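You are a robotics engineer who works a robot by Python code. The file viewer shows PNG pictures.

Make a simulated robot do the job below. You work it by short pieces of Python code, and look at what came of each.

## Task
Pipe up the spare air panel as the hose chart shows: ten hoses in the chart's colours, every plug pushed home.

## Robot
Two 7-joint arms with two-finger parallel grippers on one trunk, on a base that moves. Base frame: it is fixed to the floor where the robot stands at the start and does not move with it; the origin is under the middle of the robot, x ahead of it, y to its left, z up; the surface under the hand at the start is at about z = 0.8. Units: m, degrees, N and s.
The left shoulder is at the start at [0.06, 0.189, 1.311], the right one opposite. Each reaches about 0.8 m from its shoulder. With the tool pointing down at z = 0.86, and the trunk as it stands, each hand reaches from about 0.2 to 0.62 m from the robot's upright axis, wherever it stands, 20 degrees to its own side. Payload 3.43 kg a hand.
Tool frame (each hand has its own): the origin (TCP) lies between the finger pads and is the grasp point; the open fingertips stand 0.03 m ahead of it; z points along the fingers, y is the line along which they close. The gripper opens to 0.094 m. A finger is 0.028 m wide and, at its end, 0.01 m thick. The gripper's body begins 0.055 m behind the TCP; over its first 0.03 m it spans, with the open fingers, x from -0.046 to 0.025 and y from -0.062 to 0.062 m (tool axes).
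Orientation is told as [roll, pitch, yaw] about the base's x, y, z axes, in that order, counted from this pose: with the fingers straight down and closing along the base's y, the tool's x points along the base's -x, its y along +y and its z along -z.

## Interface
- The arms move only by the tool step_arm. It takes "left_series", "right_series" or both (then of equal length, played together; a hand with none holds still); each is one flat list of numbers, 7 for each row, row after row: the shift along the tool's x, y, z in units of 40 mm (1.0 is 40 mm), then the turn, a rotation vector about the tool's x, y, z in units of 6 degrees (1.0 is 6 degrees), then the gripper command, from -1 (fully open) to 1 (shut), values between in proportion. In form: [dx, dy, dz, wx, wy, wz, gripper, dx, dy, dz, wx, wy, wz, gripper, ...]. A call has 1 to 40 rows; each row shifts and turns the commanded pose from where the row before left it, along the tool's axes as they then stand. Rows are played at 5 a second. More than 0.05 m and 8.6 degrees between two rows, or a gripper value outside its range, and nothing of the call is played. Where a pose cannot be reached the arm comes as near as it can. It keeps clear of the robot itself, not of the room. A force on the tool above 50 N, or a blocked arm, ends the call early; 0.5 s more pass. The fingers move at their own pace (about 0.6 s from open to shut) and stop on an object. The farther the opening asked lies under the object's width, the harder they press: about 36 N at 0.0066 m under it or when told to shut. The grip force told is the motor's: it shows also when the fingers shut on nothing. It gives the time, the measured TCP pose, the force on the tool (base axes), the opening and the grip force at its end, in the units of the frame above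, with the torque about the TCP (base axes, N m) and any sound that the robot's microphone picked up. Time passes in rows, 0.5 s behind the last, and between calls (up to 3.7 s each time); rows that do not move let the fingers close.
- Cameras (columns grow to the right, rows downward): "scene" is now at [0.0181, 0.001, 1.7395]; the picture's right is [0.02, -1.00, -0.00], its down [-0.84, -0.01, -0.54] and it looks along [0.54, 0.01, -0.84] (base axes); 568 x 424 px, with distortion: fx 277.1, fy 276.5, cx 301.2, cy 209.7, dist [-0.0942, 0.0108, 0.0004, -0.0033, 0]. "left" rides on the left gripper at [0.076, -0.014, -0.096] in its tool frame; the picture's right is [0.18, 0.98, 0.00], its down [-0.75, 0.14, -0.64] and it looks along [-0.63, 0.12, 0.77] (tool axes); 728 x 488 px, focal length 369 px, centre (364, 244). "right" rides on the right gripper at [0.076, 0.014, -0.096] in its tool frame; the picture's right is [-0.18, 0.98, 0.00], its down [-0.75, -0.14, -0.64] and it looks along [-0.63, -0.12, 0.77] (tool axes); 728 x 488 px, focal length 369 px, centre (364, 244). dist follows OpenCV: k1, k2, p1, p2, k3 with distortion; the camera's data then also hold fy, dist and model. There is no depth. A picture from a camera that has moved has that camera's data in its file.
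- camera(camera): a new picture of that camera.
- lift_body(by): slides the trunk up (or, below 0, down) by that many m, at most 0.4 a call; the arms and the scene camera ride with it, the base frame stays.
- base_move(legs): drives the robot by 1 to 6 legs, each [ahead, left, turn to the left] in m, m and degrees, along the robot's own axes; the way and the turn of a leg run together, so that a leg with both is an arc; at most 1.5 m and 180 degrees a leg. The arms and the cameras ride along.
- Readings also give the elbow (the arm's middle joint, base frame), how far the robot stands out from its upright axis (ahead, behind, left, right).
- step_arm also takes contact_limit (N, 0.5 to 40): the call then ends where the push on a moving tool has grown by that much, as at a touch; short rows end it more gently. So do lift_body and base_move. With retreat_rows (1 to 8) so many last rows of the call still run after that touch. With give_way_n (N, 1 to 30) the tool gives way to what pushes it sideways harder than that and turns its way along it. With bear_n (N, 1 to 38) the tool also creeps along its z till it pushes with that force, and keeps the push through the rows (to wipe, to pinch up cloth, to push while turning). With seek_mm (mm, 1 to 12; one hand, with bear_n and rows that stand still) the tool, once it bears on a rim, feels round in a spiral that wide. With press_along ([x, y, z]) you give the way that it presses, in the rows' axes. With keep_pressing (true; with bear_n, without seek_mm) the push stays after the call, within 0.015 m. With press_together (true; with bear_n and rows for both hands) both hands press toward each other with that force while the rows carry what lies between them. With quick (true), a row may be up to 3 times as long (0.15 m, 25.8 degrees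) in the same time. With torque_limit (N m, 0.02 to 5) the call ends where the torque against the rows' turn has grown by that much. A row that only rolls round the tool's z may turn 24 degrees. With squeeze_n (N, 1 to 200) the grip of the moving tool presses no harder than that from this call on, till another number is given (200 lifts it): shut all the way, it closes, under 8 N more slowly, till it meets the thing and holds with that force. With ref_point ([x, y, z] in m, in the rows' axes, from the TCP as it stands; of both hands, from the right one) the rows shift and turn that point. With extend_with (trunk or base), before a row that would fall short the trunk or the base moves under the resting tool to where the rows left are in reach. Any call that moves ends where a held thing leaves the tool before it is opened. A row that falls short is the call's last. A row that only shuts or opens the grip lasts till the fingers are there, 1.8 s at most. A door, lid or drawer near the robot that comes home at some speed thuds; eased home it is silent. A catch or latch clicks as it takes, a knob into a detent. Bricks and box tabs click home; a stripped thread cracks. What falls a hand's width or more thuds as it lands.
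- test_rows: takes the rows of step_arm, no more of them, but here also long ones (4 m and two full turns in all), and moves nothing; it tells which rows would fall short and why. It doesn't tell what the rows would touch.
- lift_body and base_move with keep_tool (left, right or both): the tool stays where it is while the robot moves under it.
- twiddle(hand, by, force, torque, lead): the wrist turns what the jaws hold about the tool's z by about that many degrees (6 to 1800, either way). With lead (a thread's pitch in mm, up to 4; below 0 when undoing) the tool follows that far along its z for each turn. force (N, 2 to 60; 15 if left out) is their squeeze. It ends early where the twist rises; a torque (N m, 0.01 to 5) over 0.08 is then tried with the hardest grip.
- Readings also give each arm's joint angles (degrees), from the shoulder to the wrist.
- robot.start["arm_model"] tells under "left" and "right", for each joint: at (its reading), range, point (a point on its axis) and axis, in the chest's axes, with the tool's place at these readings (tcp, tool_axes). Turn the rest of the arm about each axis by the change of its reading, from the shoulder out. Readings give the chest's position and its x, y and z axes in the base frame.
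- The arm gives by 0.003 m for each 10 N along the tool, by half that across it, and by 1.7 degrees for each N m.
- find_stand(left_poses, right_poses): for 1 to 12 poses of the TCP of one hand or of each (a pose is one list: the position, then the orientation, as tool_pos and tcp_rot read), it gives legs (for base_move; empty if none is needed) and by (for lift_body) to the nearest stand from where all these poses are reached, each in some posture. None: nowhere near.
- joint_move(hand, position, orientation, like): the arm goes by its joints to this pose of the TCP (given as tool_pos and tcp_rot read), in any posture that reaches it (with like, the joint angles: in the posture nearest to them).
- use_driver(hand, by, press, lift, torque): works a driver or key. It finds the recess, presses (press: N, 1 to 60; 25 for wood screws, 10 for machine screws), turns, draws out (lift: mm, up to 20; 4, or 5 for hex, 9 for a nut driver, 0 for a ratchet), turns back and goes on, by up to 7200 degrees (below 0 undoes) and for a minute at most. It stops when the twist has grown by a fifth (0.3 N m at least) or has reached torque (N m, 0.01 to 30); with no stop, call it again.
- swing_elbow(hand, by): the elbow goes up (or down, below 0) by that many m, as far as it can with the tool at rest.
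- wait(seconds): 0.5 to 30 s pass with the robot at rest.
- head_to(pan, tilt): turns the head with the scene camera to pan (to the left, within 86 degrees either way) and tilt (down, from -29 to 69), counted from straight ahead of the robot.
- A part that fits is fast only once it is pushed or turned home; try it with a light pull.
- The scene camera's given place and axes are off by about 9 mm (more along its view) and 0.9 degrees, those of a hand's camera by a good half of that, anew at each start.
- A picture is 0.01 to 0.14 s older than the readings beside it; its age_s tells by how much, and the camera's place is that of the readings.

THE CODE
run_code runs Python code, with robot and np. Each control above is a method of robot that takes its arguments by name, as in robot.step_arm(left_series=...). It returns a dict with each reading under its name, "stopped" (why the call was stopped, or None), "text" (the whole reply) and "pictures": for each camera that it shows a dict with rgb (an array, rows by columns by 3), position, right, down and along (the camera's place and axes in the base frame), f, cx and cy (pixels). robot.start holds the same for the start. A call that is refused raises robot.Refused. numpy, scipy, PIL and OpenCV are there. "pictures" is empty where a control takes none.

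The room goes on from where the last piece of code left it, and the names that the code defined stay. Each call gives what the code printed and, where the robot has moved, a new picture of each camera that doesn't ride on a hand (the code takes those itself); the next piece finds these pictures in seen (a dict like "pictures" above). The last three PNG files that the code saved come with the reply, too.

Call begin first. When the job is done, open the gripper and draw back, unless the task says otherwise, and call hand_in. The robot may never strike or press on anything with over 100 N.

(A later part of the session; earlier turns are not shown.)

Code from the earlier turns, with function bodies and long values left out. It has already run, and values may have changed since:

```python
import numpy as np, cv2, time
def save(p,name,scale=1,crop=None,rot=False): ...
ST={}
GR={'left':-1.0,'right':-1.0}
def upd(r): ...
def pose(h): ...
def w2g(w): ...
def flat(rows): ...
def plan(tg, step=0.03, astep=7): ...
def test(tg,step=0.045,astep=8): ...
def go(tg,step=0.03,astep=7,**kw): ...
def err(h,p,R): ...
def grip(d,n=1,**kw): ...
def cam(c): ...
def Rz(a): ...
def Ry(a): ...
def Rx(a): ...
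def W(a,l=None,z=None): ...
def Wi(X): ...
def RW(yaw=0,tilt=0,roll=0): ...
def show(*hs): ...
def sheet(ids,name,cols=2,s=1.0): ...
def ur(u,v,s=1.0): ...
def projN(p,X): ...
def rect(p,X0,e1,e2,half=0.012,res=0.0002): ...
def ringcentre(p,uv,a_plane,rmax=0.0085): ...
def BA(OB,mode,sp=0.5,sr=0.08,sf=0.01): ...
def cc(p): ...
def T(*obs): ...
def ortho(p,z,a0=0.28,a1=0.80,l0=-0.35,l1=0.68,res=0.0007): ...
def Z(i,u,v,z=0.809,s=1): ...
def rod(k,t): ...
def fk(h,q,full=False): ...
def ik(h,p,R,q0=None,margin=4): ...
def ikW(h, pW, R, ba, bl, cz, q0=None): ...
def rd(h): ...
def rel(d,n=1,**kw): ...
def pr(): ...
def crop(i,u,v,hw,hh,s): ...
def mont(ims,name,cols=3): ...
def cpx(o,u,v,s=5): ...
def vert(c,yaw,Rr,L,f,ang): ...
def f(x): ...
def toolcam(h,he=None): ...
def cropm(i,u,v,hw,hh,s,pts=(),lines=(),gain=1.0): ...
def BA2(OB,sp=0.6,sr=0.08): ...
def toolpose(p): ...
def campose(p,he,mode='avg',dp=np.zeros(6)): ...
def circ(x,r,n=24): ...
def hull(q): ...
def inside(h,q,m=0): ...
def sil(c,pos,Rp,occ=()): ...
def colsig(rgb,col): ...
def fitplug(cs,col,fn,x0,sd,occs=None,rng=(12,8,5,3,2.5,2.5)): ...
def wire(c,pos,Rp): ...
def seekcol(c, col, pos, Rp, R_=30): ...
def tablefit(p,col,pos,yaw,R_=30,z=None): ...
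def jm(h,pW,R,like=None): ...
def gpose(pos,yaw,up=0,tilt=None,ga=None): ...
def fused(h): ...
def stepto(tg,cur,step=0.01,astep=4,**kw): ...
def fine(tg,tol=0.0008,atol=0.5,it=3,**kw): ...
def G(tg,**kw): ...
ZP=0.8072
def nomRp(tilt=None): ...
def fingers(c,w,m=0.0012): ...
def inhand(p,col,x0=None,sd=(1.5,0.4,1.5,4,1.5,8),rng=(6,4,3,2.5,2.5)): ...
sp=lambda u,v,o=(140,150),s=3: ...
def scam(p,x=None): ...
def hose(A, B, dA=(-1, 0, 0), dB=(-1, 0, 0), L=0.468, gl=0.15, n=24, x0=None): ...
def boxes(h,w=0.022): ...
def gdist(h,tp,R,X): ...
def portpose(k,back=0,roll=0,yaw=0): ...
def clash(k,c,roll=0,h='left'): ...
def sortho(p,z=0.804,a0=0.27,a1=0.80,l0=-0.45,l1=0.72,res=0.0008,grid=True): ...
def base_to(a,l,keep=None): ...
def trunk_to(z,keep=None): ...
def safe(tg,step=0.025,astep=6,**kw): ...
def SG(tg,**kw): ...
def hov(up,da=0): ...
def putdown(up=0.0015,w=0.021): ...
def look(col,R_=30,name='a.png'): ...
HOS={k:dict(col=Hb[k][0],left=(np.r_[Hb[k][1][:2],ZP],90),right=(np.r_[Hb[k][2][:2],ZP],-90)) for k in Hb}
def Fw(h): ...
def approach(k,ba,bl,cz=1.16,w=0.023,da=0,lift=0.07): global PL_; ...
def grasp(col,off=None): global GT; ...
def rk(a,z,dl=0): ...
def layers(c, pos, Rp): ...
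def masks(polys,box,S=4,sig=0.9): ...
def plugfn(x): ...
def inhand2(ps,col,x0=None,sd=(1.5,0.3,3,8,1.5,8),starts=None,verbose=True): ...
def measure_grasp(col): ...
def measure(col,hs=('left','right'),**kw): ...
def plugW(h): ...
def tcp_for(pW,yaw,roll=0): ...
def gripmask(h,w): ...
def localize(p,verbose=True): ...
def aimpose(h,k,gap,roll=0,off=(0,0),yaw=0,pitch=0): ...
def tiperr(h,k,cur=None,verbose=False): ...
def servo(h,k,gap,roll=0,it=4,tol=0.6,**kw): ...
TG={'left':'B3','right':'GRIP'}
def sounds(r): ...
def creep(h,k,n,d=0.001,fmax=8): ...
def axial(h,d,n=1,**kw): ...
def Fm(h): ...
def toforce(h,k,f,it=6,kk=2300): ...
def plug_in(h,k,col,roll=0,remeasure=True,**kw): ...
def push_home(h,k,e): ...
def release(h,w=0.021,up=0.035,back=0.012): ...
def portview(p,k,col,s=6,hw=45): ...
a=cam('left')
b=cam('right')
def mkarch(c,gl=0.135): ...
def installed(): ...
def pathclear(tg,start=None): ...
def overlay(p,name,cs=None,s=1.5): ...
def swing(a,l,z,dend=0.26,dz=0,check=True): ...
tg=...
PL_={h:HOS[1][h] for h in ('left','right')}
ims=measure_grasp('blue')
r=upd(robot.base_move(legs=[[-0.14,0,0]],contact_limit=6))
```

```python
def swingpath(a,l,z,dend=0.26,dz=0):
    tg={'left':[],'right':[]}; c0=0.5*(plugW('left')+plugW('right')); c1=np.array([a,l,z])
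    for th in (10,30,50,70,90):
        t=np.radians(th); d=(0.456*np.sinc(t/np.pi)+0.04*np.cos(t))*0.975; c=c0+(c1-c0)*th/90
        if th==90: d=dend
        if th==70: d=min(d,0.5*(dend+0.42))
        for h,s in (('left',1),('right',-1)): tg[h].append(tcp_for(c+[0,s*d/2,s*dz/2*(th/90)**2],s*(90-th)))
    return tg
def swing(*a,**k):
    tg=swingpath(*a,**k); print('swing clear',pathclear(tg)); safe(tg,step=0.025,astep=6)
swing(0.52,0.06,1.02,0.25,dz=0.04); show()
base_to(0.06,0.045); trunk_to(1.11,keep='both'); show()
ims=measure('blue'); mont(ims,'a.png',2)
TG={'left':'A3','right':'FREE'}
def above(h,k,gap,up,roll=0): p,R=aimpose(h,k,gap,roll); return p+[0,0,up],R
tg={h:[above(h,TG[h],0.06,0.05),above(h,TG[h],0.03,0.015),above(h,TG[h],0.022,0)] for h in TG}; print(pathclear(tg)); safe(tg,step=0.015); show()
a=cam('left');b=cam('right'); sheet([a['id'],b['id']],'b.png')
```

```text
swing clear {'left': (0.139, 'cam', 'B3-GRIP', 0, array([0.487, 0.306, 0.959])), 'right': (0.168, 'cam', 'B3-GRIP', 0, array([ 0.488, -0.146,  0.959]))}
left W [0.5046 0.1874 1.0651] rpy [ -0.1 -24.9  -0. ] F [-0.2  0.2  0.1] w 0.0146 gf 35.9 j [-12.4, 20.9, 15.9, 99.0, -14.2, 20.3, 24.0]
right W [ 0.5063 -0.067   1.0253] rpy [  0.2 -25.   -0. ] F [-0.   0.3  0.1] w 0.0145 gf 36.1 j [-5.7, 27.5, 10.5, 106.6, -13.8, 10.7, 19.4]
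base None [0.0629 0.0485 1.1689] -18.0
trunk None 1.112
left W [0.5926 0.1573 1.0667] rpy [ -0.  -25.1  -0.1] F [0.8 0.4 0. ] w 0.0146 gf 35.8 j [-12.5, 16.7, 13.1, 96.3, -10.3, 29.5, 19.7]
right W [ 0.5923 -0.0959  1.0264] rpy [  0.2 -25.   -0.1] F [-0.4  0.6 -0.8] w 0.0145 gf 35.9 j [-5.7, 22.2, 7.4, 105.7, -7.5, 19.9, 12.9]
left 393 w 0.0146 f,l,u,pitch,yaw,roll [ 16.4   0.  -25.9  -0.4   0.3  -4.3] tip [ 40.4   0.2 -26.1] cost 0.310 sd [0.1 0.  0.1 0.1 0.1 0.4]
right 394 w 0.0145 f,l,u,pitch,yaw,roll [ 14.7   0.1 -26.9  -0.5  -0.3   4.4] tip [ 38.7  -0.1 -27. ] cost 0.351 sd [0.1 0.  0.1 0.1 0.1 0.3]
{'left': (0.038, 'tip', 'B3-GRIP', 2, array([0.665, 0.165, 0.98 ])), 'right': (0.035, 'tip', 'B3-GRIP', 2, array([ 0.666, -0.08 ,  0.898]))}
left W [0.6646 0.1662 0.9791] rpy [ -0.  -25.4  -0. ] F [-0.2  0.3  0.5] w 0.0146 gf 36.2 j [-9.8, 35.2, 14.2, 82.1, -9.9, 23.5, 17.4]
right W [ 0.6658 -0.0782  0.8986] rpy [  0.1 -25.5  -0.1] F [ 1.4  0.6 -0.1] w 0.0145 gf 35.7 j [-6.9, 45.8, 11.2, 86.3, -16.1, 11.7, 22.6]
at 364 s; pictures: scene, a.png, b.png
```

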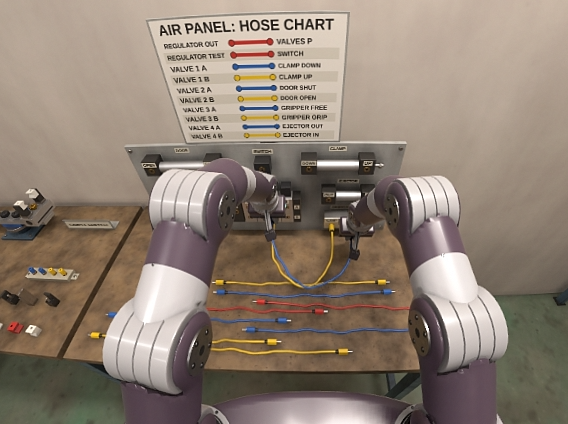

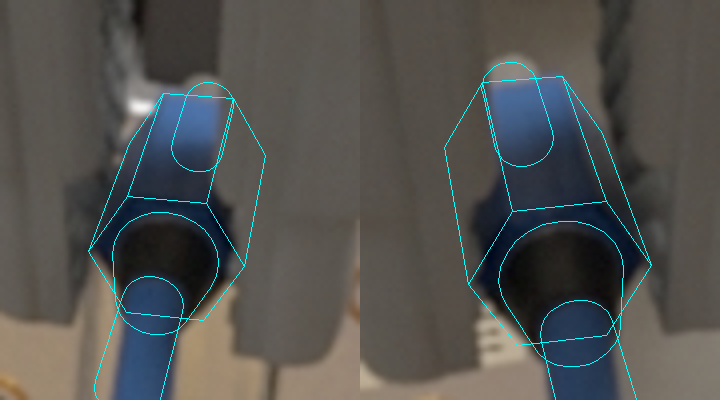

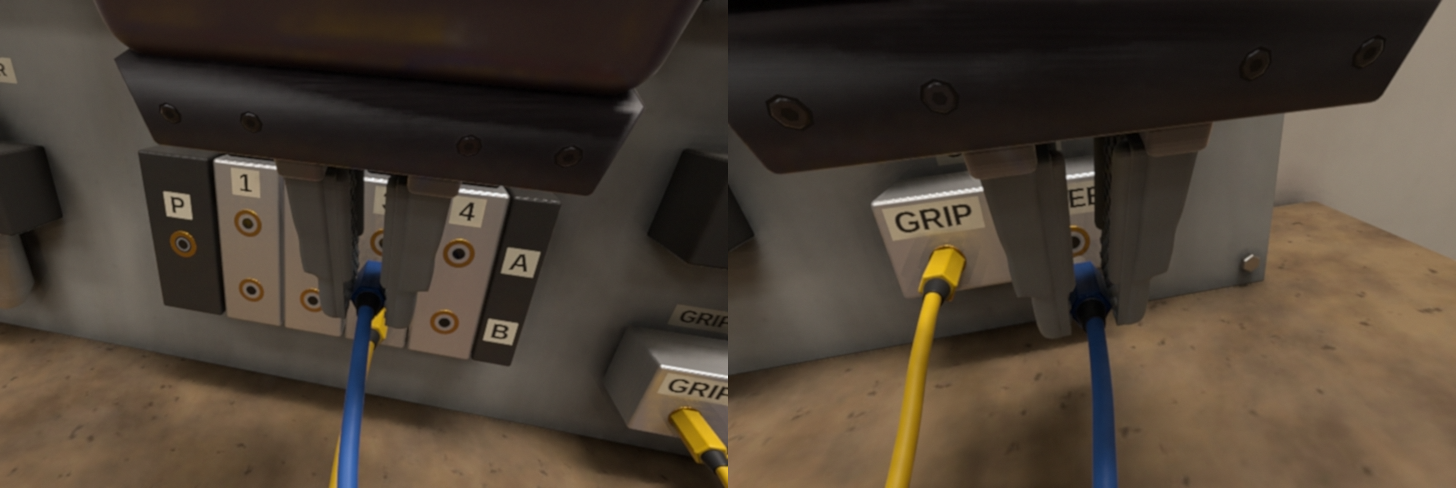

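```python
plug_in('left','A3','blue'); release('left'); p1=cam('left')
safe({'left':[(W(0.63,0.22,1.05),RW(0,20))]})
plug_in('right','FREE','blue'); release('right'); p2=cam('right')
sheet([p1['id'],p2['id']],'b.png')
```

```text
left 397 w 0.0146 f,l,u,pitch,yaw,roll [ 16.3   0.3 -25.6   0.1   0.3  -2.1] tip [ 40.3   0.4 -25.5] cost 0.532 sd [0.1 0.  0.1 0.1 0.1 0.4]
  left ports ['A1', 'A4', 'B1', 'B4', 'P'] corr [-0.1 -0.5 -0.3] res [ 0.1 -0.  -0.  -0.1 -0.  -0.  -0.  -0.1 -0.1  0.1]
  left A3 tip [-22.2   0.2  -0.9] ang [0.2 0.5] F [-0.2  0.3  0.5]
  left A3 tip [-4.6 -0.2  1.4] ang [ 0.2 -0.1] F [-0.3 -0.  -0.4]
  left A3 tip [-3.2 -0.3 -0.1] ang [ 0.2 -0.3] F [-0.2 -0.1  0. ]
   tip [ 2.5 -0.4 -0.1] F [-1.6 -1.3  1.4] 
   tip [ 3.  -0.5 -0.1] F [-4.7  0.   2.4] 0.0146 []
   tip [ 5.2 -0.4 -0.2] F [-3.4 -2.   1.4] 0.0146 []
   tip [ 5.9 -0.3 -0.2] F [-6.6 -1.8  2.7] 0.0146 []
   tip [ 6.8 -0.2 -0.3] F [-8.4 -2.5  3.2] 0.0146 []
   tip [ 7.4 -0.2 -0.3] F [-11.2  -2.6   1.8] 0.0146 []
   tip [10.3 -0.1 -0.3] F [-11.1  -0.7   0.7] 0.0146 []
   tip [11.8 -0.1 -0.3] F [-10.5  -0.6   1.6] 0.0146 ['heard: snap']
   tip [11.9 -0.1 -0.3] F [-15.5   1.1   2.6] 0.0146 []
   tip [11.9 -0.1 -0.2] F [-1.3  1.5  3. ] 0.0146 []
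   tip [11.8 -0.1 -0.2] F [2.4 0.6 2.4] 0.0146 []
   tip [11.9 -0.1 -0.2] F [-0.   0.8  3. ] 0.0146 []
A3 {'snap': True, 'depth': 11.9, 'F': -15.5, 'pull': 2.4, 'depth_pull': 11.8}
right 414 w 0.0145 f,l,u,pitch,yaw,roll [ 14.7   0.1 -26.9  -0.7  -0.3   3.4] tip [ 38.7  -0.1 -27.2] cost 0.357 sd [0.1 0.  0.1 0.1 0.1 0.3]
  right FREE tip [-23.    1.   -0.3] ang [-0.3 -0.3] F [ 0.7 -0.1  0.9]
  right FREE tip [-2.7 -0.7  0.1] ang [-0.4  0.1] F [0.2 0.1 0. ]
  right FREE tip [-4.6  0.   0.5] ang [0.2 0.2] F [ 0.6 -0.2 -0.1]
   tip [ 2.5  0.6 -0.7] F [-3.8  1.6  0.1] 
   tip [ 4.3 -0.1 -0.5] F [-3.1  0.2 -2.2] 0.0145 []
   tip [ 4.7  0.2 -1.5] F [-5.8 -0.1 -1.6] 0.0145 []
   tip [ 4.7  0.4 -0.2] F [-7.5 -0.1 -0.5] 0.0145 []
   tip [ 6.3  0.9 -0.4] F [-12.7  -0.5   2.6] 0.0145 []
   tip [ 9.6  0.7 -0.3] F [-9.2  1.4  1.3] 0.0145 ['heard: snap']
   tip [ 9.7  0.6 -0.7] F [-9.5  0.5  1.5] 0.0145 []
   tip [10.9  0.5 -0.2] F [-14.4  -0.9   2.6] 0.0145 []
   tip [10.5  0.2  0.2] F [-19.7   1.5   1.8] 0.0145 []
   tip [11.   0.3 -0.5] F [-6.8  1.7 -0.6] 0.0145 []
   tip [10.8 -0.1 -0.4] F [ 2.3  0.4 -2.6] 0.0145 []
   tip [11.2 -0.1  0.3] F [ 5.4  0.9 -3.3] 0.0145 []
   tip [11.5  0.9 -0.3] F [ 4.1 -0.6 -1.6] 0.0145 []
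   tip [10.7  1.2 -0. ] F [ 0.1 -1.8 -2. ] 0.0145 []
FREE {'snap': True, 'depth': 10.5, 'F': -19.7, 'pull': 4.1, 'depth_pull': 11.5}
at 406 s; pictures: scene, c.png, b.png
```

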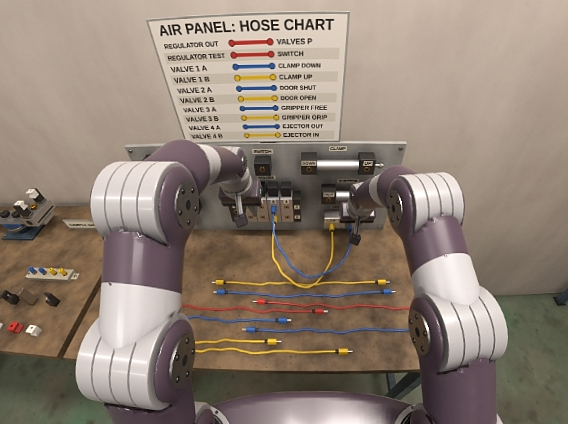

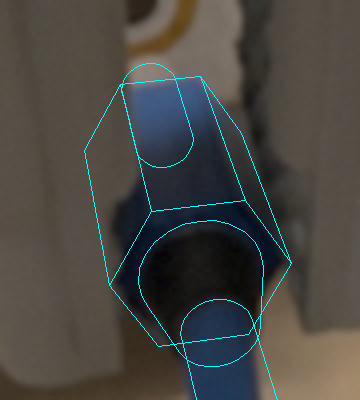

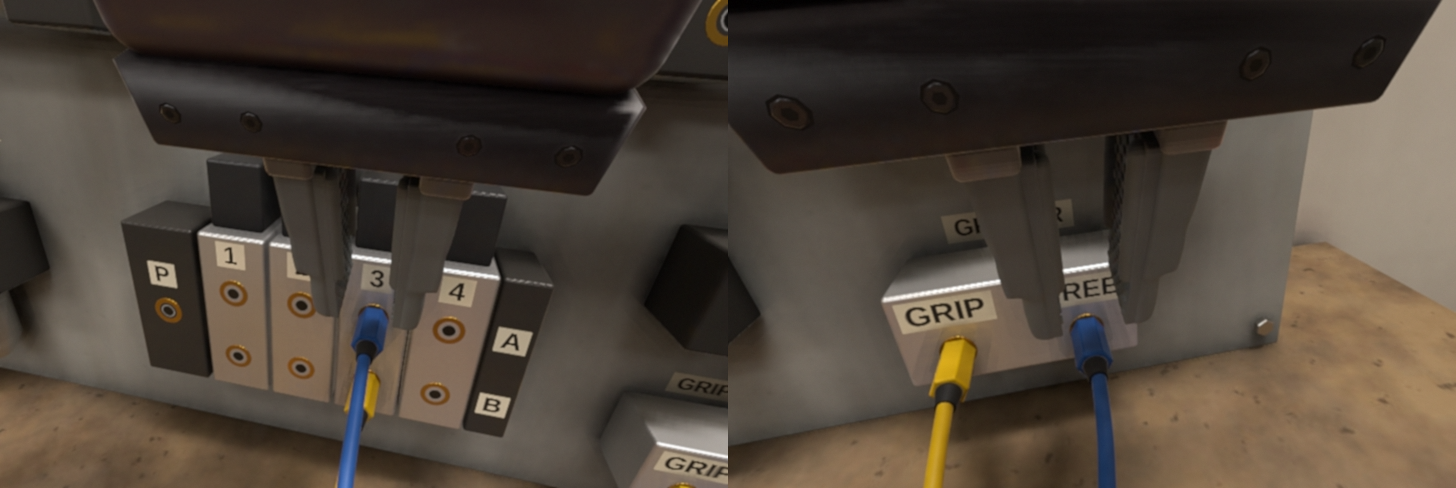

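```python
def to_pick(k,ba=None,bl=None,w=0.023,zs=1.03,cz=1.17,da=0.0):
    global PL_
    PL_={h:HOS[k][h] for h in ('left','right')}; A=Wi(PL_['left'][0]);B=Wi(PL_['right'][0]); c=(A+B)/2
    ch=Wi(ST['chest position'])
    # standby: hands up and back, level with the shoulders
    tg={}
    for h,s in (('left',1),('right',-1)):
        p=Wi(pose(h)[0]); z=max(zs,p[2]); tg[h]=[(W(min(p[0],0.66),p[1],z),RW(0,22)),(W(ch[0]+0.53,ch[1]+s*0.21,z),RW(s*10,15))]
    print('standby',pathclear(tg)); safe(tg)
    base_to(c[0]-0.50 if ba is None else ba,min(c[1],0.30) if bl is None else bl); trunk_to(cz,keep='both')
    for h in PL_: GR[h]=w2g(w)
    ch=Wi(ST['chest position']); tg={}
    for h,s in (('left',1),('right',-1)):
        q=Wi(PL_[h][0]); tg[h]=[(W(q[0]-0.02+da,q[1]-s*0.03,1.0),RW(s*45,20)),hov(0.11,da-0.01)[h],hov(0.035,da)[h]]
    print('down',pathclear({h:tg[h]+[hov(0)[h]] for h in tg})); safe(tg); show(); look(HOS[k]['col'])
    save(cam('scene'),'c.png',3,crop=(130,150,470,380))
to_pick(3,w=0.022)
```

```text
standby {'left': (0.079, 'tip', 'A3-FREE', 0, array([0.63 , 0.219, 1.05 ])), 'right': (0.034, 'tip', 'A3-FREE', 0, array([ 0.685, -0.08 ,  0.941]))}
base None [0.0495 0.0815 1.1133] -17.8
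trunk None 1.1681
down {'left': (0.017, 'cam', 'B3-GRIP', 3, array([0.546, 0.313, 0.834])), 'right': (0.018, 'cam', 'A3-FREE', 3, array([ 0.55 , -0.15 ,  0.834]))}
left W [0.5462 0.3142 0.8688] rpy [  0.5 -25.1  90.6] F [-0.4 -0.7  0. ] w 0.0226 gf 0.0 j [-6.2, 45.4, 34.6, 69.8, -40.2, 40.7, 129.6]
right W [ 0.5498 -0.149   0.8679] rpy [ -0.3 -25.  -90.4] F [-1.2  0.3 -0.4] w 0.0224 gf 0.1 j [-5.2, 48.5, 27.8, 74.9, -41.3, 39.5, 131.1]
left plug [0.5456 0.3308 0.8072] moved [-0.2  1.2] yaw 90.4 0.26 83 97
right plug [ 0.5479 -0.166   0.8072] moved [-1.5  0.2] yaw -90.7 0.26 98 112
at 415 s; pictures: scene, b.png, a.png, c.png
```

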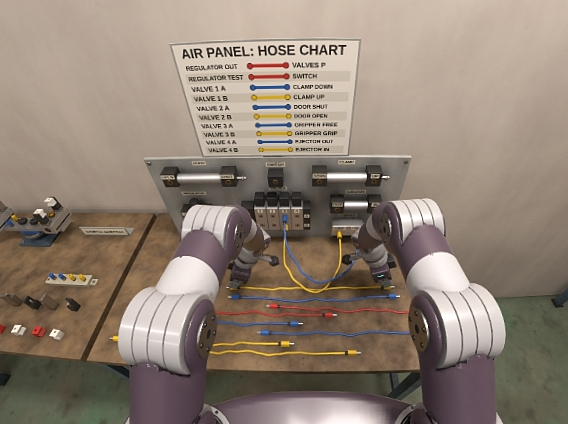

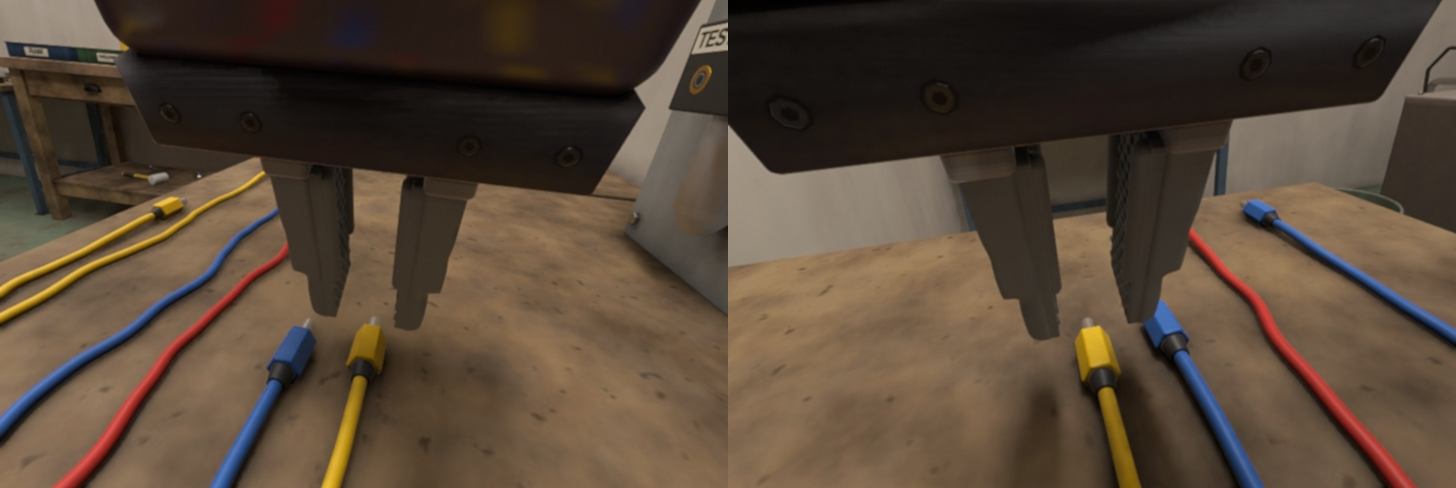

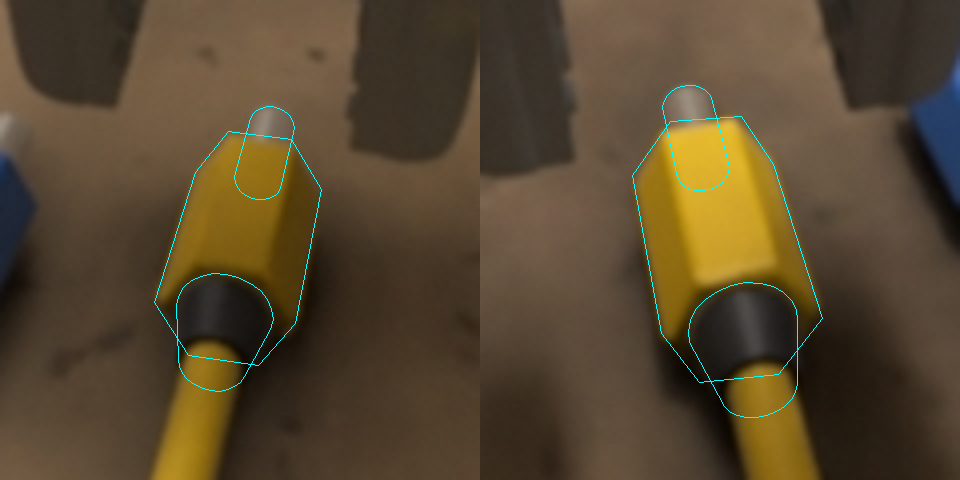

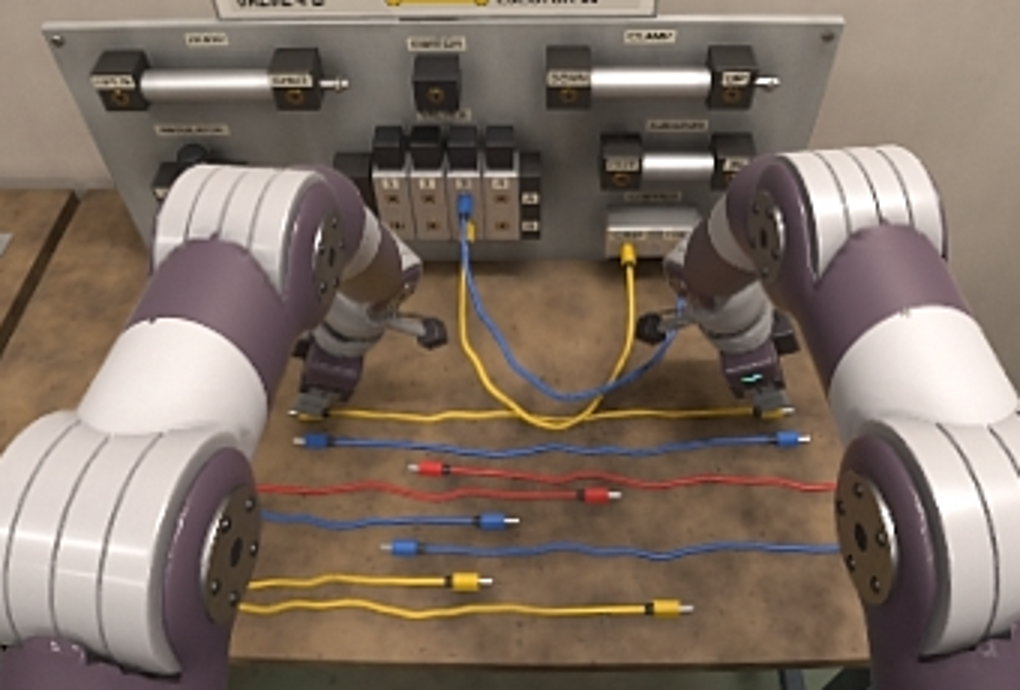

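```python
def take(col,back=0.0,off=None):
    grasp(col,off); ims=measure_grasp(col); mont(ims,'a.png',2)
    rel({'left':[0,-0.001,0.022],'right':[0,0.001,0.022]},n=3)
    if back:
        r=upd(robot.base_move(legs=[[-back,0,0]],contact_limit=6)); print(r['stopped'])
    rel({'left':[0,-0.004,0.08],'right':[0,0.004,0.08]},n=3); show()
def present(col,TG,path):
    ims=measure(col); mont(ims,'a.png',2)
    tg={h:[above(h,TG[h],*w) for w in path[h]] for h in TG}; print(pathclear(tg)); safe(tg,step=0.012,contact_limit=5); show()
    a=cam('left');b=cam('right'); sheet([a['id'],b['id']],'b.png'); save(cam('scene'),'c.png',3,crop=(130,130,470,360))
take('yellow',0.06)
swing(0.52,0.03,1.04,0.25,dz=-0.04)
base_to(0.06,0.01); trunk_to(1.12,keep='both'); show()
TG={'left':'B4','right':'EIN'}
present('yellow',TG,{'left':[(0.04,0.08),(0.022,0.03),(0.018,0)],'right':[(0.06,0.05),(0.04,0.02),(0.03,0)]})
```

```text
{'left': (array([-0.3,  0.5,  0.6]), array([-0.3,  0.1,  0.1])), 'right': (array([ 0.1,  1.2, -1.2]), array([-0. ,  0.2, -0.2]))}
{'left': (array([-0.5, -0.1, -0.6]), array([-0.2, -0.2,  0. ])), 'right': (array([ 0.5, -0.3,  0.8]), array([-0. ,  0.1, -0.3]))}
left touch [0.5476 0.3145 0.8326] [ 0.1 -2.   2.2]
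right touch [ 0.5471 -0.15    0.8325] [1.1 1.1 2. ]
left w 0.0148 by grasp [ 15.3   1.6 -26.1]
right w 0.0147 by grasp [ 16.1   1.2 -25.6]
left 464 w 0.0148 f,l,u,pitch,yaw,roll [ 15.3   0.1 -26.3  -0.2  -0.   -7.3] tip [ 39.3   0.1 -26.4] cost 0.160 sd [0.1 0.  0.  0.2 0.1 0.5]
right 465 w 0.0147 f,l,u,pitch,yaw,roll [ 17.4   0.  -26.3   1.6  -0.6   4.4] tip [ 41.4  -0.2 -25.6] cost 0.149 sd [0.1 0.  0.  0.1 0.1 0.4]
{'left': np.float64(15.299716362921025), 'right': np.float64(16.78090974288241)}
None
left W [0.4899 0.3114 0.9362] rpy [  0.  -25.2  90.4] F [ 0.  -0.6 -0.3] w 0.0148 gf 36.1 j [-6.7, 36.4, 32.7, 74.2, -36.2, 45.8, 124.1]
right W [ 0.4899 -0.1443  0.9371] rpy [  0.  -25.4 -90.3] F [0.4 0.4 0.3] w 0.0146 gf 36.0 j [-6.0, 38.7, 26.6, 79.9, -37.4, 44.6, 126.3]
swing clear {'left': (0.099, 'cam', 'A3-FREE', 0, array([0.49 , 0.308, 0.941])), 'right': (0.133, 'cam', 'A3-FREE', 0, array([ 0.49 , -0.146,  0.942]))}
base None [0.0619 0.0096 1.1679] -17.8
trunk None 1.12
left W [0.5775 0.0819 1.0461] rpy [ -0.1 -25.2  -0. ] F [-0.4 -0.4  0. ] w 0.0148 gf 35.8 j [-18.0, 17.1, 16.3, 98.0, -17.3, 25.4, 31.6]
right W [ 0.5755 -0.1684  1.0873] rpy [  0.  -24.9  -0.2] F [ 0.  -0.3  0.1] w 0.0146 gf 36.0 j [-1.2, 15.1, 5.4, 106.8, -1.9, 27.7, 3.6]
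left 466 w 0.0148 f,l,u,pitch,yaw,roll [ 15.3   0.1 -26.2  -0.8  -0.   -0.1] tip [ 39.3   0.1 -26.5] cost 0.206 sd [0.1 0.  0.1 0.1 0.1 0.5]
right 467 w 0.0146 f,l,u,pitch,yaw,roll [ 16.8   0.  -25.8   0.1  -0.4   5.1] tip [ 40.8  -0.2 -25.8] cost 0.178 sd [0.1 0.  0.1 0.1 0.1 0.4]
{'left': (0.005, 'fin', 'A3-FREE', 2, array([0.67 , 0.125, 0.936])), 'right': (0.109, 'tip', 'A3-FREE', 2, array([ 0.656, -0.125,  1.011]))}
left W [0.6681 0.1278 0.9344] rpy [  0.  -25.5   0.1] F [-0.7  0.2 -0.2] w 0.0148 gf 36.6 j [-9.4, 40.9, 16.8, 79.5, -12.5, 17.8, 19.9]
right W [ 0.657  -0.1242  1.0101] rpy [  0.  -24.9  -0.2] F [-0.9  0.7  0.2] w 0.0146 gf 36.4 j [-6.6, 34.8, 6.5, 89.2, -7.5, 24.7, 13.6]
at 446 s; pictures: scene, a.png, b.png, c.png
```

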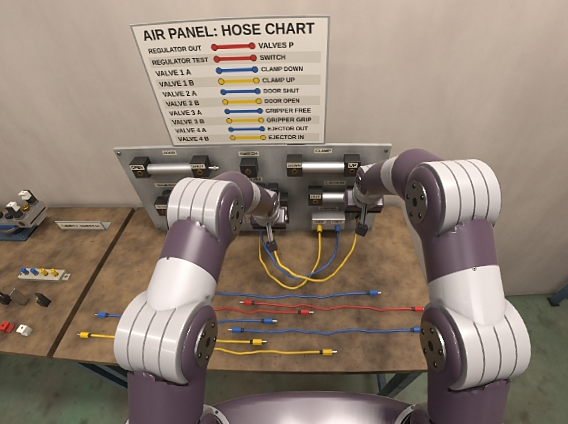

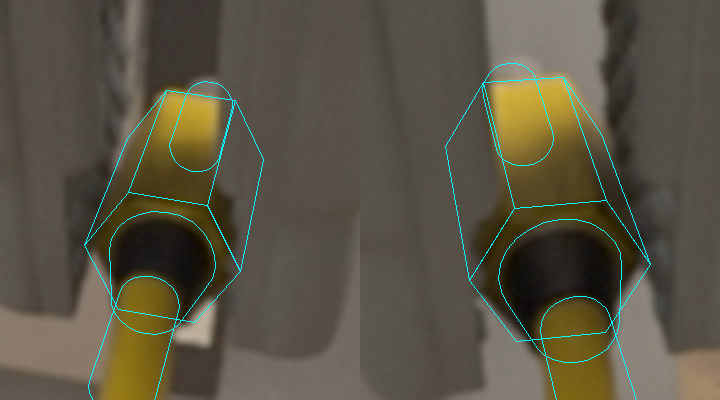

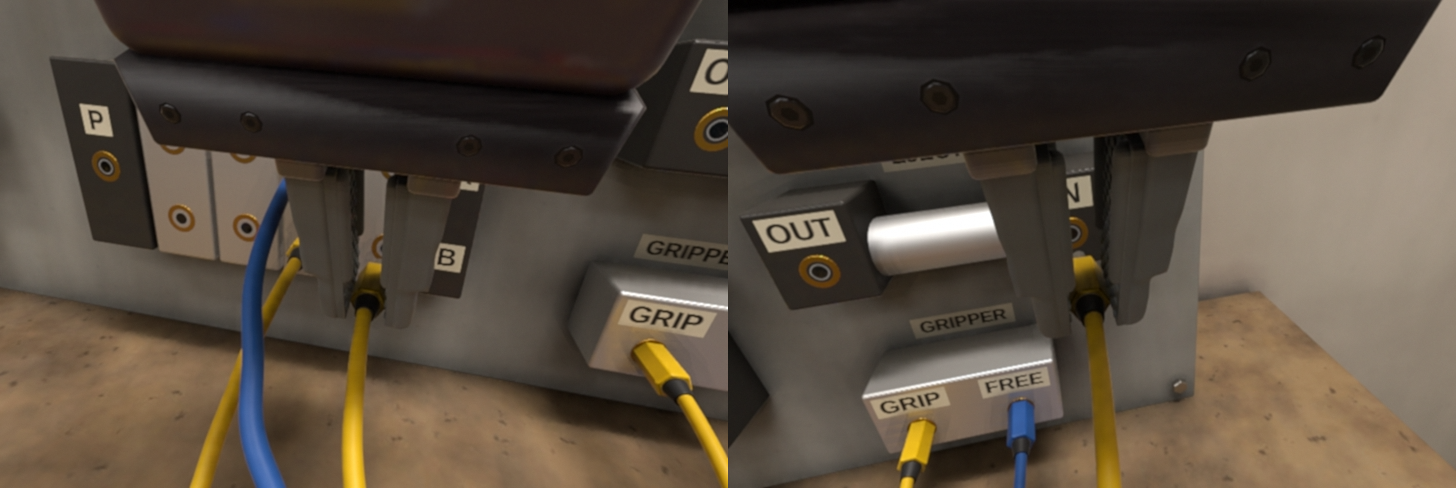

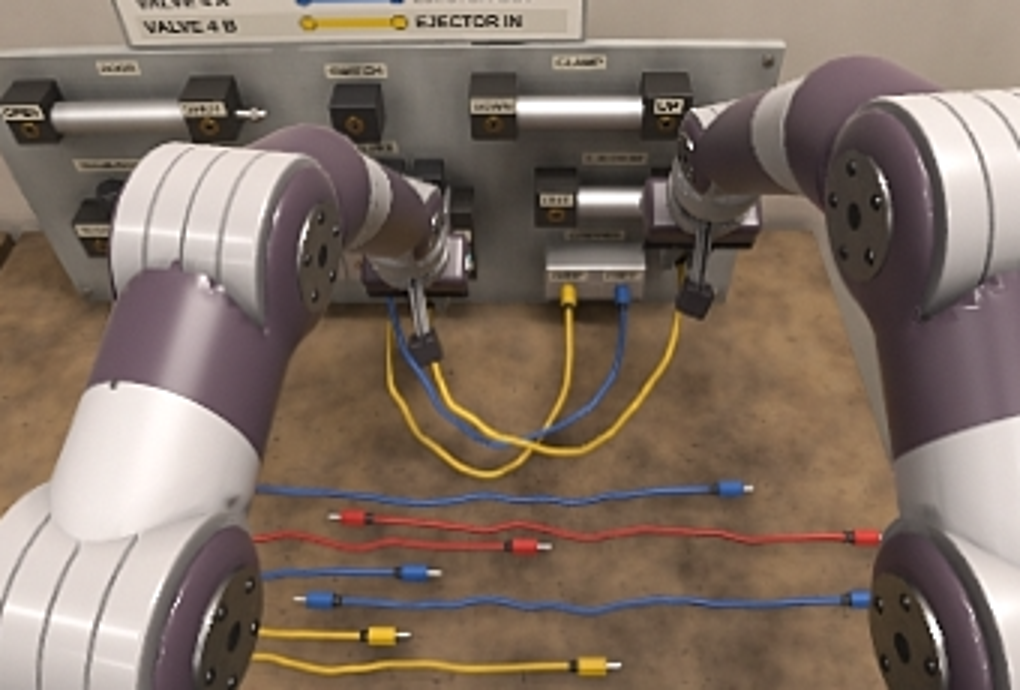

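```python
plug_in('left','B4','yellow'); release('left',up=0.06,back=0.015); p1=cam('left')
safe({'left':[(W(0.62,0.17,1.05),RW(0,20))]})
plug_in('right','EIN','yellow'); release('right'); p2=cam('right')
sheet([p1['id'],p2['id']],'b.png')
```

```text
left 471 w 0.0148 f,l,u,pitch,yaw,roll [ 15.3   0.1 -26.3  -1.2  -0.1  -0.1] tip [ 39.3   0.1 -26.8] cost 0.206 sd [0.1 0.  0.1 0.1 0.1 0.5]
  left ports ['B1', 'P'] corr [ 0.6 -0.8  0.1] res [ 0.   0.  -0.1  0. ]
  left B4 tip [-18.6   1.3  -1.3] ang [-0.1 -0.7] F [-0.7  0.2 -0.2]
  left B4 tip [-2.1 -0.8  0.5] ang [-0.1  0.1] F [-0.3  0.4 -0.7]
  left B4 tip [-4.8  0.3  0.1] ang [-0.1  0.1] F [-0.4  0.7  0.7]
   tip [ 2.4  0.5 -0.7] F [-3.6  1.5  0.5] 
   tip [ 3.1  0.5 -0.9] F [-4.7  1.7  2.7] 0.0148 []
   tip [ 4.8 -0.4 -0.3] F [-4.8 -0.2  2.9] 0.0148 []
   tip [ 5.5 -0.1 -0.4] F [-7.4 -0.1  3.4] 0.0148 []
   tip [ 6.5  0.2 -0.6] F [-9.6  0.1  3.5] 0.0148 []
   tip [ 7.2  0.1 -0.4] F [-11.5  -2.2   1.7] 0.0148 []
   tip [10.9  0.2 -0.5] F [-9.8 -0.5  1.8] 0.0148 ['heard: snap']
   tip [11.4  0.1 -0.4] F [-11.1  -0.2   1.8] 0.0148 []
   tip [11.3 -0.1 -0.4] F [-16.4  -0.2   3.3] 0.0148 []
   tip [11.6  0.2 -0.4] F [-3.8  0.1  1.3] 0.0148 []
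   tip [11.4  0.1 -0.4] F [ 2.3  0.5 -0. ] 0.0148 []
   tip [11.5  0.1 -0.4] F [ 6.1 -1.6 -2.2] 0.0148 []
   tip [11.4  0.1 -0.4] F [ 3.3  0.1 -1.7] 0.0148 []
   tip [11.2 -0.2 -0.3] F [ 0.1 -0.  -1.9] 0.0148 []
B4 {'snap': True, 'depth': 11.3, 'F': -16.4, 'pull': 3.3, 'depth_pull': 11.4}
right 490 w 0.0146 f,l,u,pitch,yaw,roll [ 16.8  -0.  -25.7   0.7  -0.2   6.3] tip [ 40.8  -0.1 -25.4] cost 0.179 sd [0.1 0.  0.1 0.1 0.1 0.4]
  right ports ['EOUT'] corr [-0.  -0.2 -0.3] res [-0. -0.]
  right EIN tip [-28.7   1.4   0.7] ang [-0.5  0.8] F [ 0.2 -0.6 -0.8]
  right EIN tip [-4.5  0.5 -0.4] ang [-0.2 -0.1] F [0.  0.  0.4]
  right EIN tip [-3.3 -0.4 -0.3] ang [-0.2 -0. ] F [-0.1  0.5 -0.8]
   tip [ 2.5  0.1 -0.3] F [-2.2  0.2 -2.7] 
   tip [ 3.4  0.2 -0.3] F [-4.3 -0.  -3. ] 0.0146 []
   tip [ 5.3  0.1 -0.1] F [-3.6  1.6 -2.6] 0.0146 []
   tip [ 5.8 -0.4  0.1] F [-7.1  1.6 -0.8] 0.0146 []
   tip [ 6.9 -0.1 -0.1] F [-10.    2.   -0.2] 0.0146 []
   tip [ 7.6  0.1 -0.1] F [-11.4   1.8   0. ] 0.0146 []
   tip [11.2  0.  -0.3] F [-9.7  1.6 -0.7] 0.0146 ['heard: snap']
   tip [12.3 -0.  -0.4] F [-10.3   2.1  -0.9] 0.0146 []
   tip [12.6  0.2 -0.3] F [-16.1   4.1  -0.3] 0.0146 []
   tip [12.6  0.1 -0.5] F [-1.7  2.5 -3. ] 0.0146 []
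   tip [12.5  0.2 -0.5] F [ 3.8  2.2 -3.6] 0.0146 []
   tip [12.6  0.2 -0.5] F [ 1.1  2.6 -3.1] 0.0146 []
EIN {'snap': True, 'depth': 12.6, 'F': -16.1, 'pull': 3.8, 'depth_pull': 12.5}
at 488 s; pictures: scene, c.png, b.png
```

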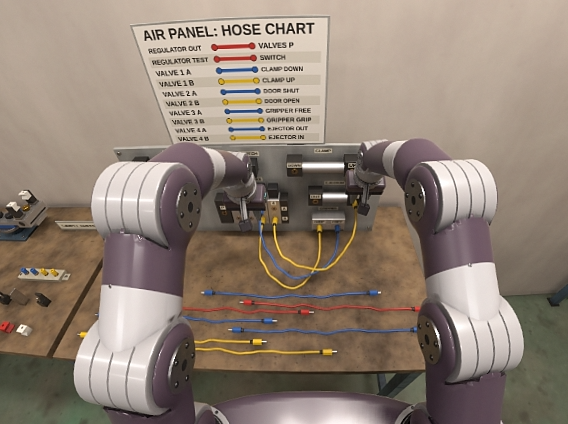

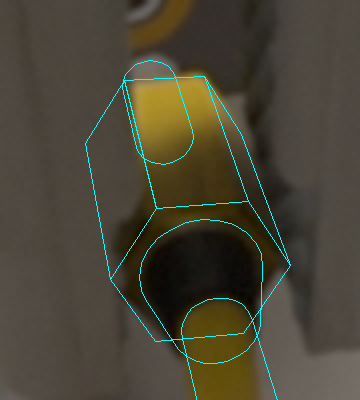

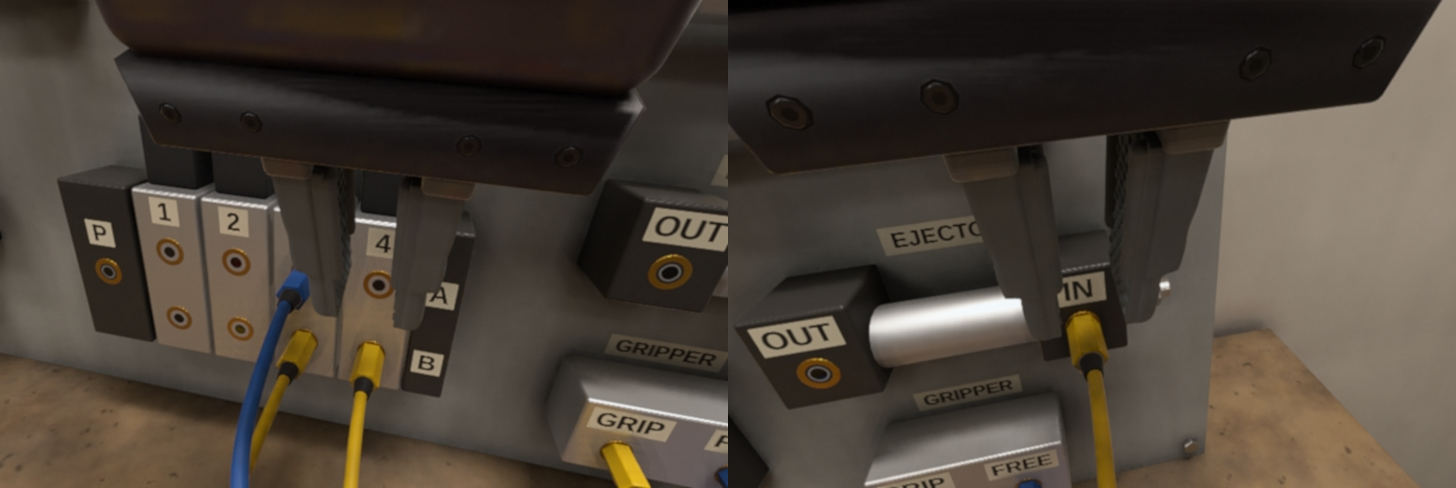

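```python
HOS[6]['left']=(W(0.511,0.318,ZP),88); HOS[6]['right']=(W(0.514,-0.177,ZP),-88)
to_pick(6,w=0.022,zs=1.06)
```

```text
standby {'left': (0.079, 'tip', 'A3-FREE', 0, array([0.621, 0.169, 1.054])), 'right': (0.031, 'tip', 'B4-EIN', 0, array([ 0.68 , -0.125,  1.051]))}
base None [0.0169 0.0701 1.1202] -18.2
trunk None 1.168
down {'left': (0.033, 'cam', 'B3-GRIP', 3, array([0.51 , 0.302, 0.834])), 'right': (0.003, 'cam', 'B4-EIN', 3, array([ 0.513, -0.161,  0.841]))}
left W [0.5113 0.3011 0.8684] rpy [ -0.2 -25.2  88.3] F [ 0.2 -1.   0.1] w 0.0215 gf 0.0 j [-6.5, 43.4, 37.6, 69.7, -42.5, 38.9, 129.9]
right W [ 0.5158 -0.1611  0.8712] rpy [ -0.3 -25.5 -87.9] F [-0.6  0.4 -0.5] w 0.0217 gf 0.1 j [-5.4, 47.3, 28.8, 75.9, -43.4, 38.4, 131.1]
left plug [0.5113 0.3202 0.8072] moved [0.3 2.2] yaw 89.6 0.26 81 96
right plug [ 0.5151 -0.1773  0.8072] moved [ 1.1 -0.3] yaw -89.3 0.25 101 116
at 497 s; pictures: scene, b.png, a.png, c.png
```

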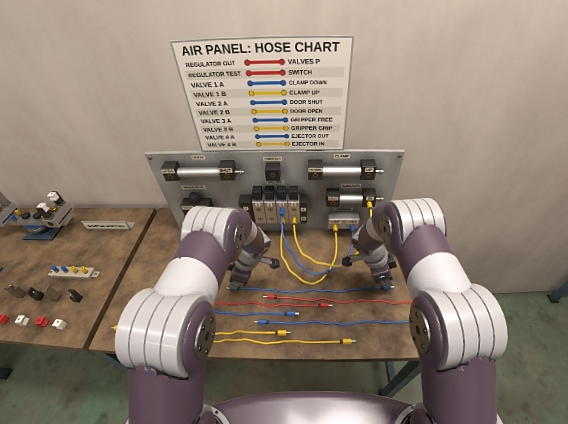

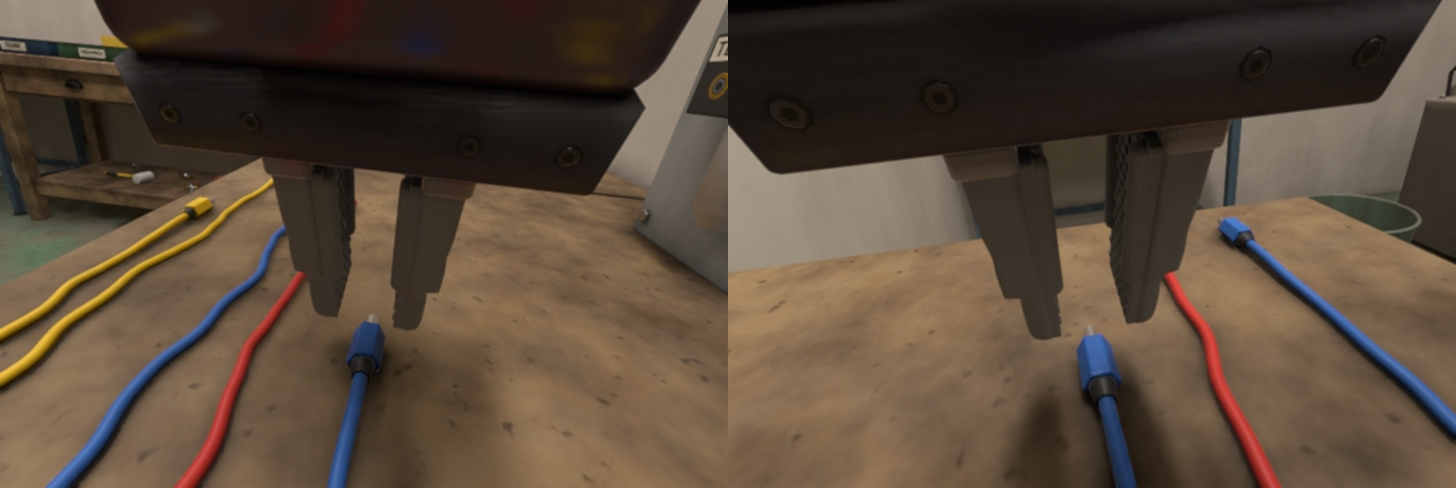

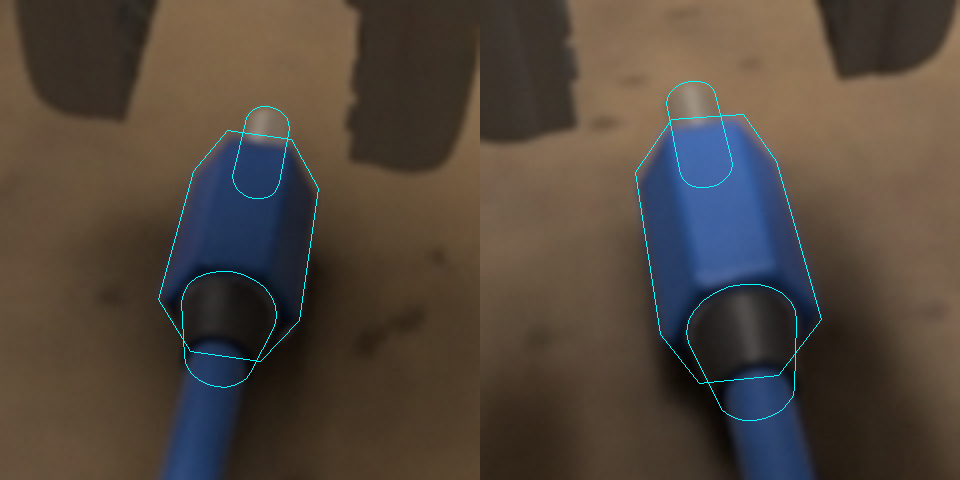

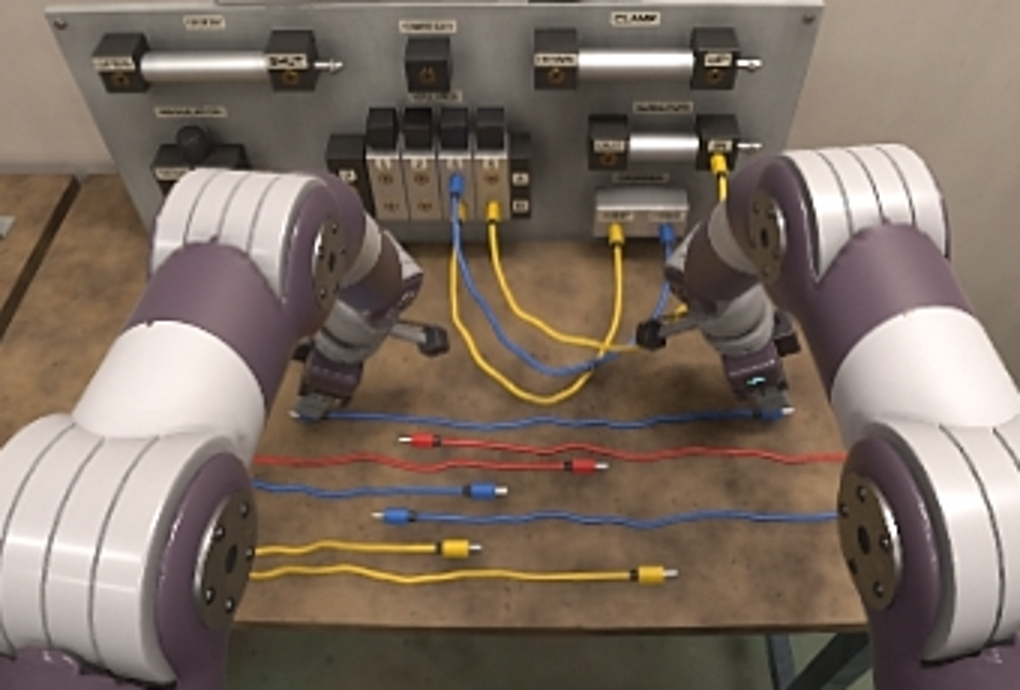

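```python
def above(h,k,gap,up,dl=0,roll=0): p,R=aimpose(h,k,gap,roll); return p+W(0,dl,up),R
take('blue',0.03)
swing(0.52,0.04,1.06,0.20,dz=-0.02)
base_to(0.06,0.04); trunk_to(1.13,keep='both'); show()
TG={'left':'A4','right':'EOUT'}
present('blue',TG,{'left':[(0.05,0.06),(0.025,0.025),(0.02,0)],'right':[(0.06,0.06,-0.055),(0.04,0.04,-0.05),(0.03,0.03,-0.05)]})
```

```text
{'left': (array([-0.2,  0.9,  0.1]), array([-0. ,  0.1, -0.1])), 'right': (array([-1.5, -0.2,  1.1]), array([0. , 0. , 0.1]))}
{'left': (array([-0.5,  0.1,  0.4]), array([-0.1, -0.1, -0.1])), 'right': (array([ 0. , -0. , -0.2]), array([0.1, 0. , 0.2]))}
left touch [0.5114 0.3032 0.8329] [0.1 2.3 5.6]
right touch [ 0.5157 -0.1607  0.8339] [-0.8 -4.   6.1]
left w 0.0144 by grasp [ 16.9  -0.4 -27. ]
right w 0.0147 by grasp [ 17.5  -0.6 -25.2]
left 538 w 0.0144 f,l,u,pitch,yaw,roll [ 13.4  -0.  -26.4  -1.1   0.2   0.2] tip [ 37.4   0.1 -26.8] cost 0.264 sd [0.1 0.  0.  0.1 0.1 0.5]
right 539 w 0.0147 f,l,u,pitch,yaw,roll [ 17.    0.2 -26.4  -0.2   0.3   1.6] tip [ 41.    0.3 -26.5] cost 0.325 sd [0.1 0.  0.  0.1 0.1 0.3]
{'left': np.float64(15.132571608482486), 'right': np.float64(17.264603982775668)}
None
left W [0.4785 0.2978 0.9322] rpy [  0.3 -25.2  89.7] F [ 0.1 -0.2 -0.4] w 0.0144 gf 36.2 j [-7.0, 34.4, 35.5, 74.6, -36.9, 44.7, 124.9]
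right W [ 0.4846 -0.1588  0.9372] rpy [ -0.2 -25.1 -89.4] F [ 0.5 -1.2 -0.6] w 0.0147 gf 35.6 j [-5.8, 38.0, 27.2, 80.7, -37.8, 43.5, 125.9]
swing clear {'left': (0.102, 'cam', 'A3-FREE', 0, array([0.48 , 0.295, 0.939])), 'right': (0.071, 'body', 'B4-EIN', 0, array([ 0.484, -0.16 ,  0.942]))}
base None [0.06   0.0401 1.1677] -17.9
trunk None 1.1315
left W [0.5811 0.1078 1.0789] rpy [ -0.1 -25.3  -0. ] F [ 0.3 -0.4 -0.5] w 0.0144 gf 36.0 j [-18.4, 14.9, 18.2, 93.7, -15.1, 29.9, 29.4]
right W [ 0.5808 -0.0885  1.0952] rpy [ -0.  -25.1  -0.1] F [ 0.2  0.3 -0.3] w 0.0147 gf 36.1 j [-8.7, 15.8, 7.7, 103.3, -8.2, 28.5, 15.7]
left 540 w 0.0144 f,l,u,pitch,yaw,roll [ 15.3   0.1 -27.    0.    0.3  -3.2] tip [ 39.3   0.2 -27. ] cost 0.396 sd [0.1 0.  0.1 0.1 0.1 0.4]
right 541 w 0.0147 f,l,u,pitch,yaw,roll [ 17.3  -0.  -26.3  -1.5  -0.1   4.2] tip [ 41.3  -0.1 -27. ] cost 0.253 sd [0.1 0.  0.1 0.1 0.1 0.3]
{'left': (0.014, 'tip', 'A3-FREE', 2, array([0.668, 0.125, 0.982])), 'right': (0.051, 'tip', 'B4-EIN', 2, array([ 0.655, -0.054,  1.041]))}
left W [0.669  0.1246 0.9789] rpy [ -0.1 -25.2  -0. ] F [ 0.4 -0.3  0. ] w 0.0144 gf 35.6 j [-13.3, 37.6, 18.0, 75.9, -13.0, 24.4, 23.4]
right W [ 0.6551 -0.0545  1.0421] rpy [ -0.  -26.4  -0.1] F [-0.3 -0.1 -0.7] w 0.0147 gf 36.2 j [-11.5, 32.8, 7.6, 87.0, -11.9, 27.2, 21.6]
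at 526 s; pictures: scene, a.png, b.png, c.png
```

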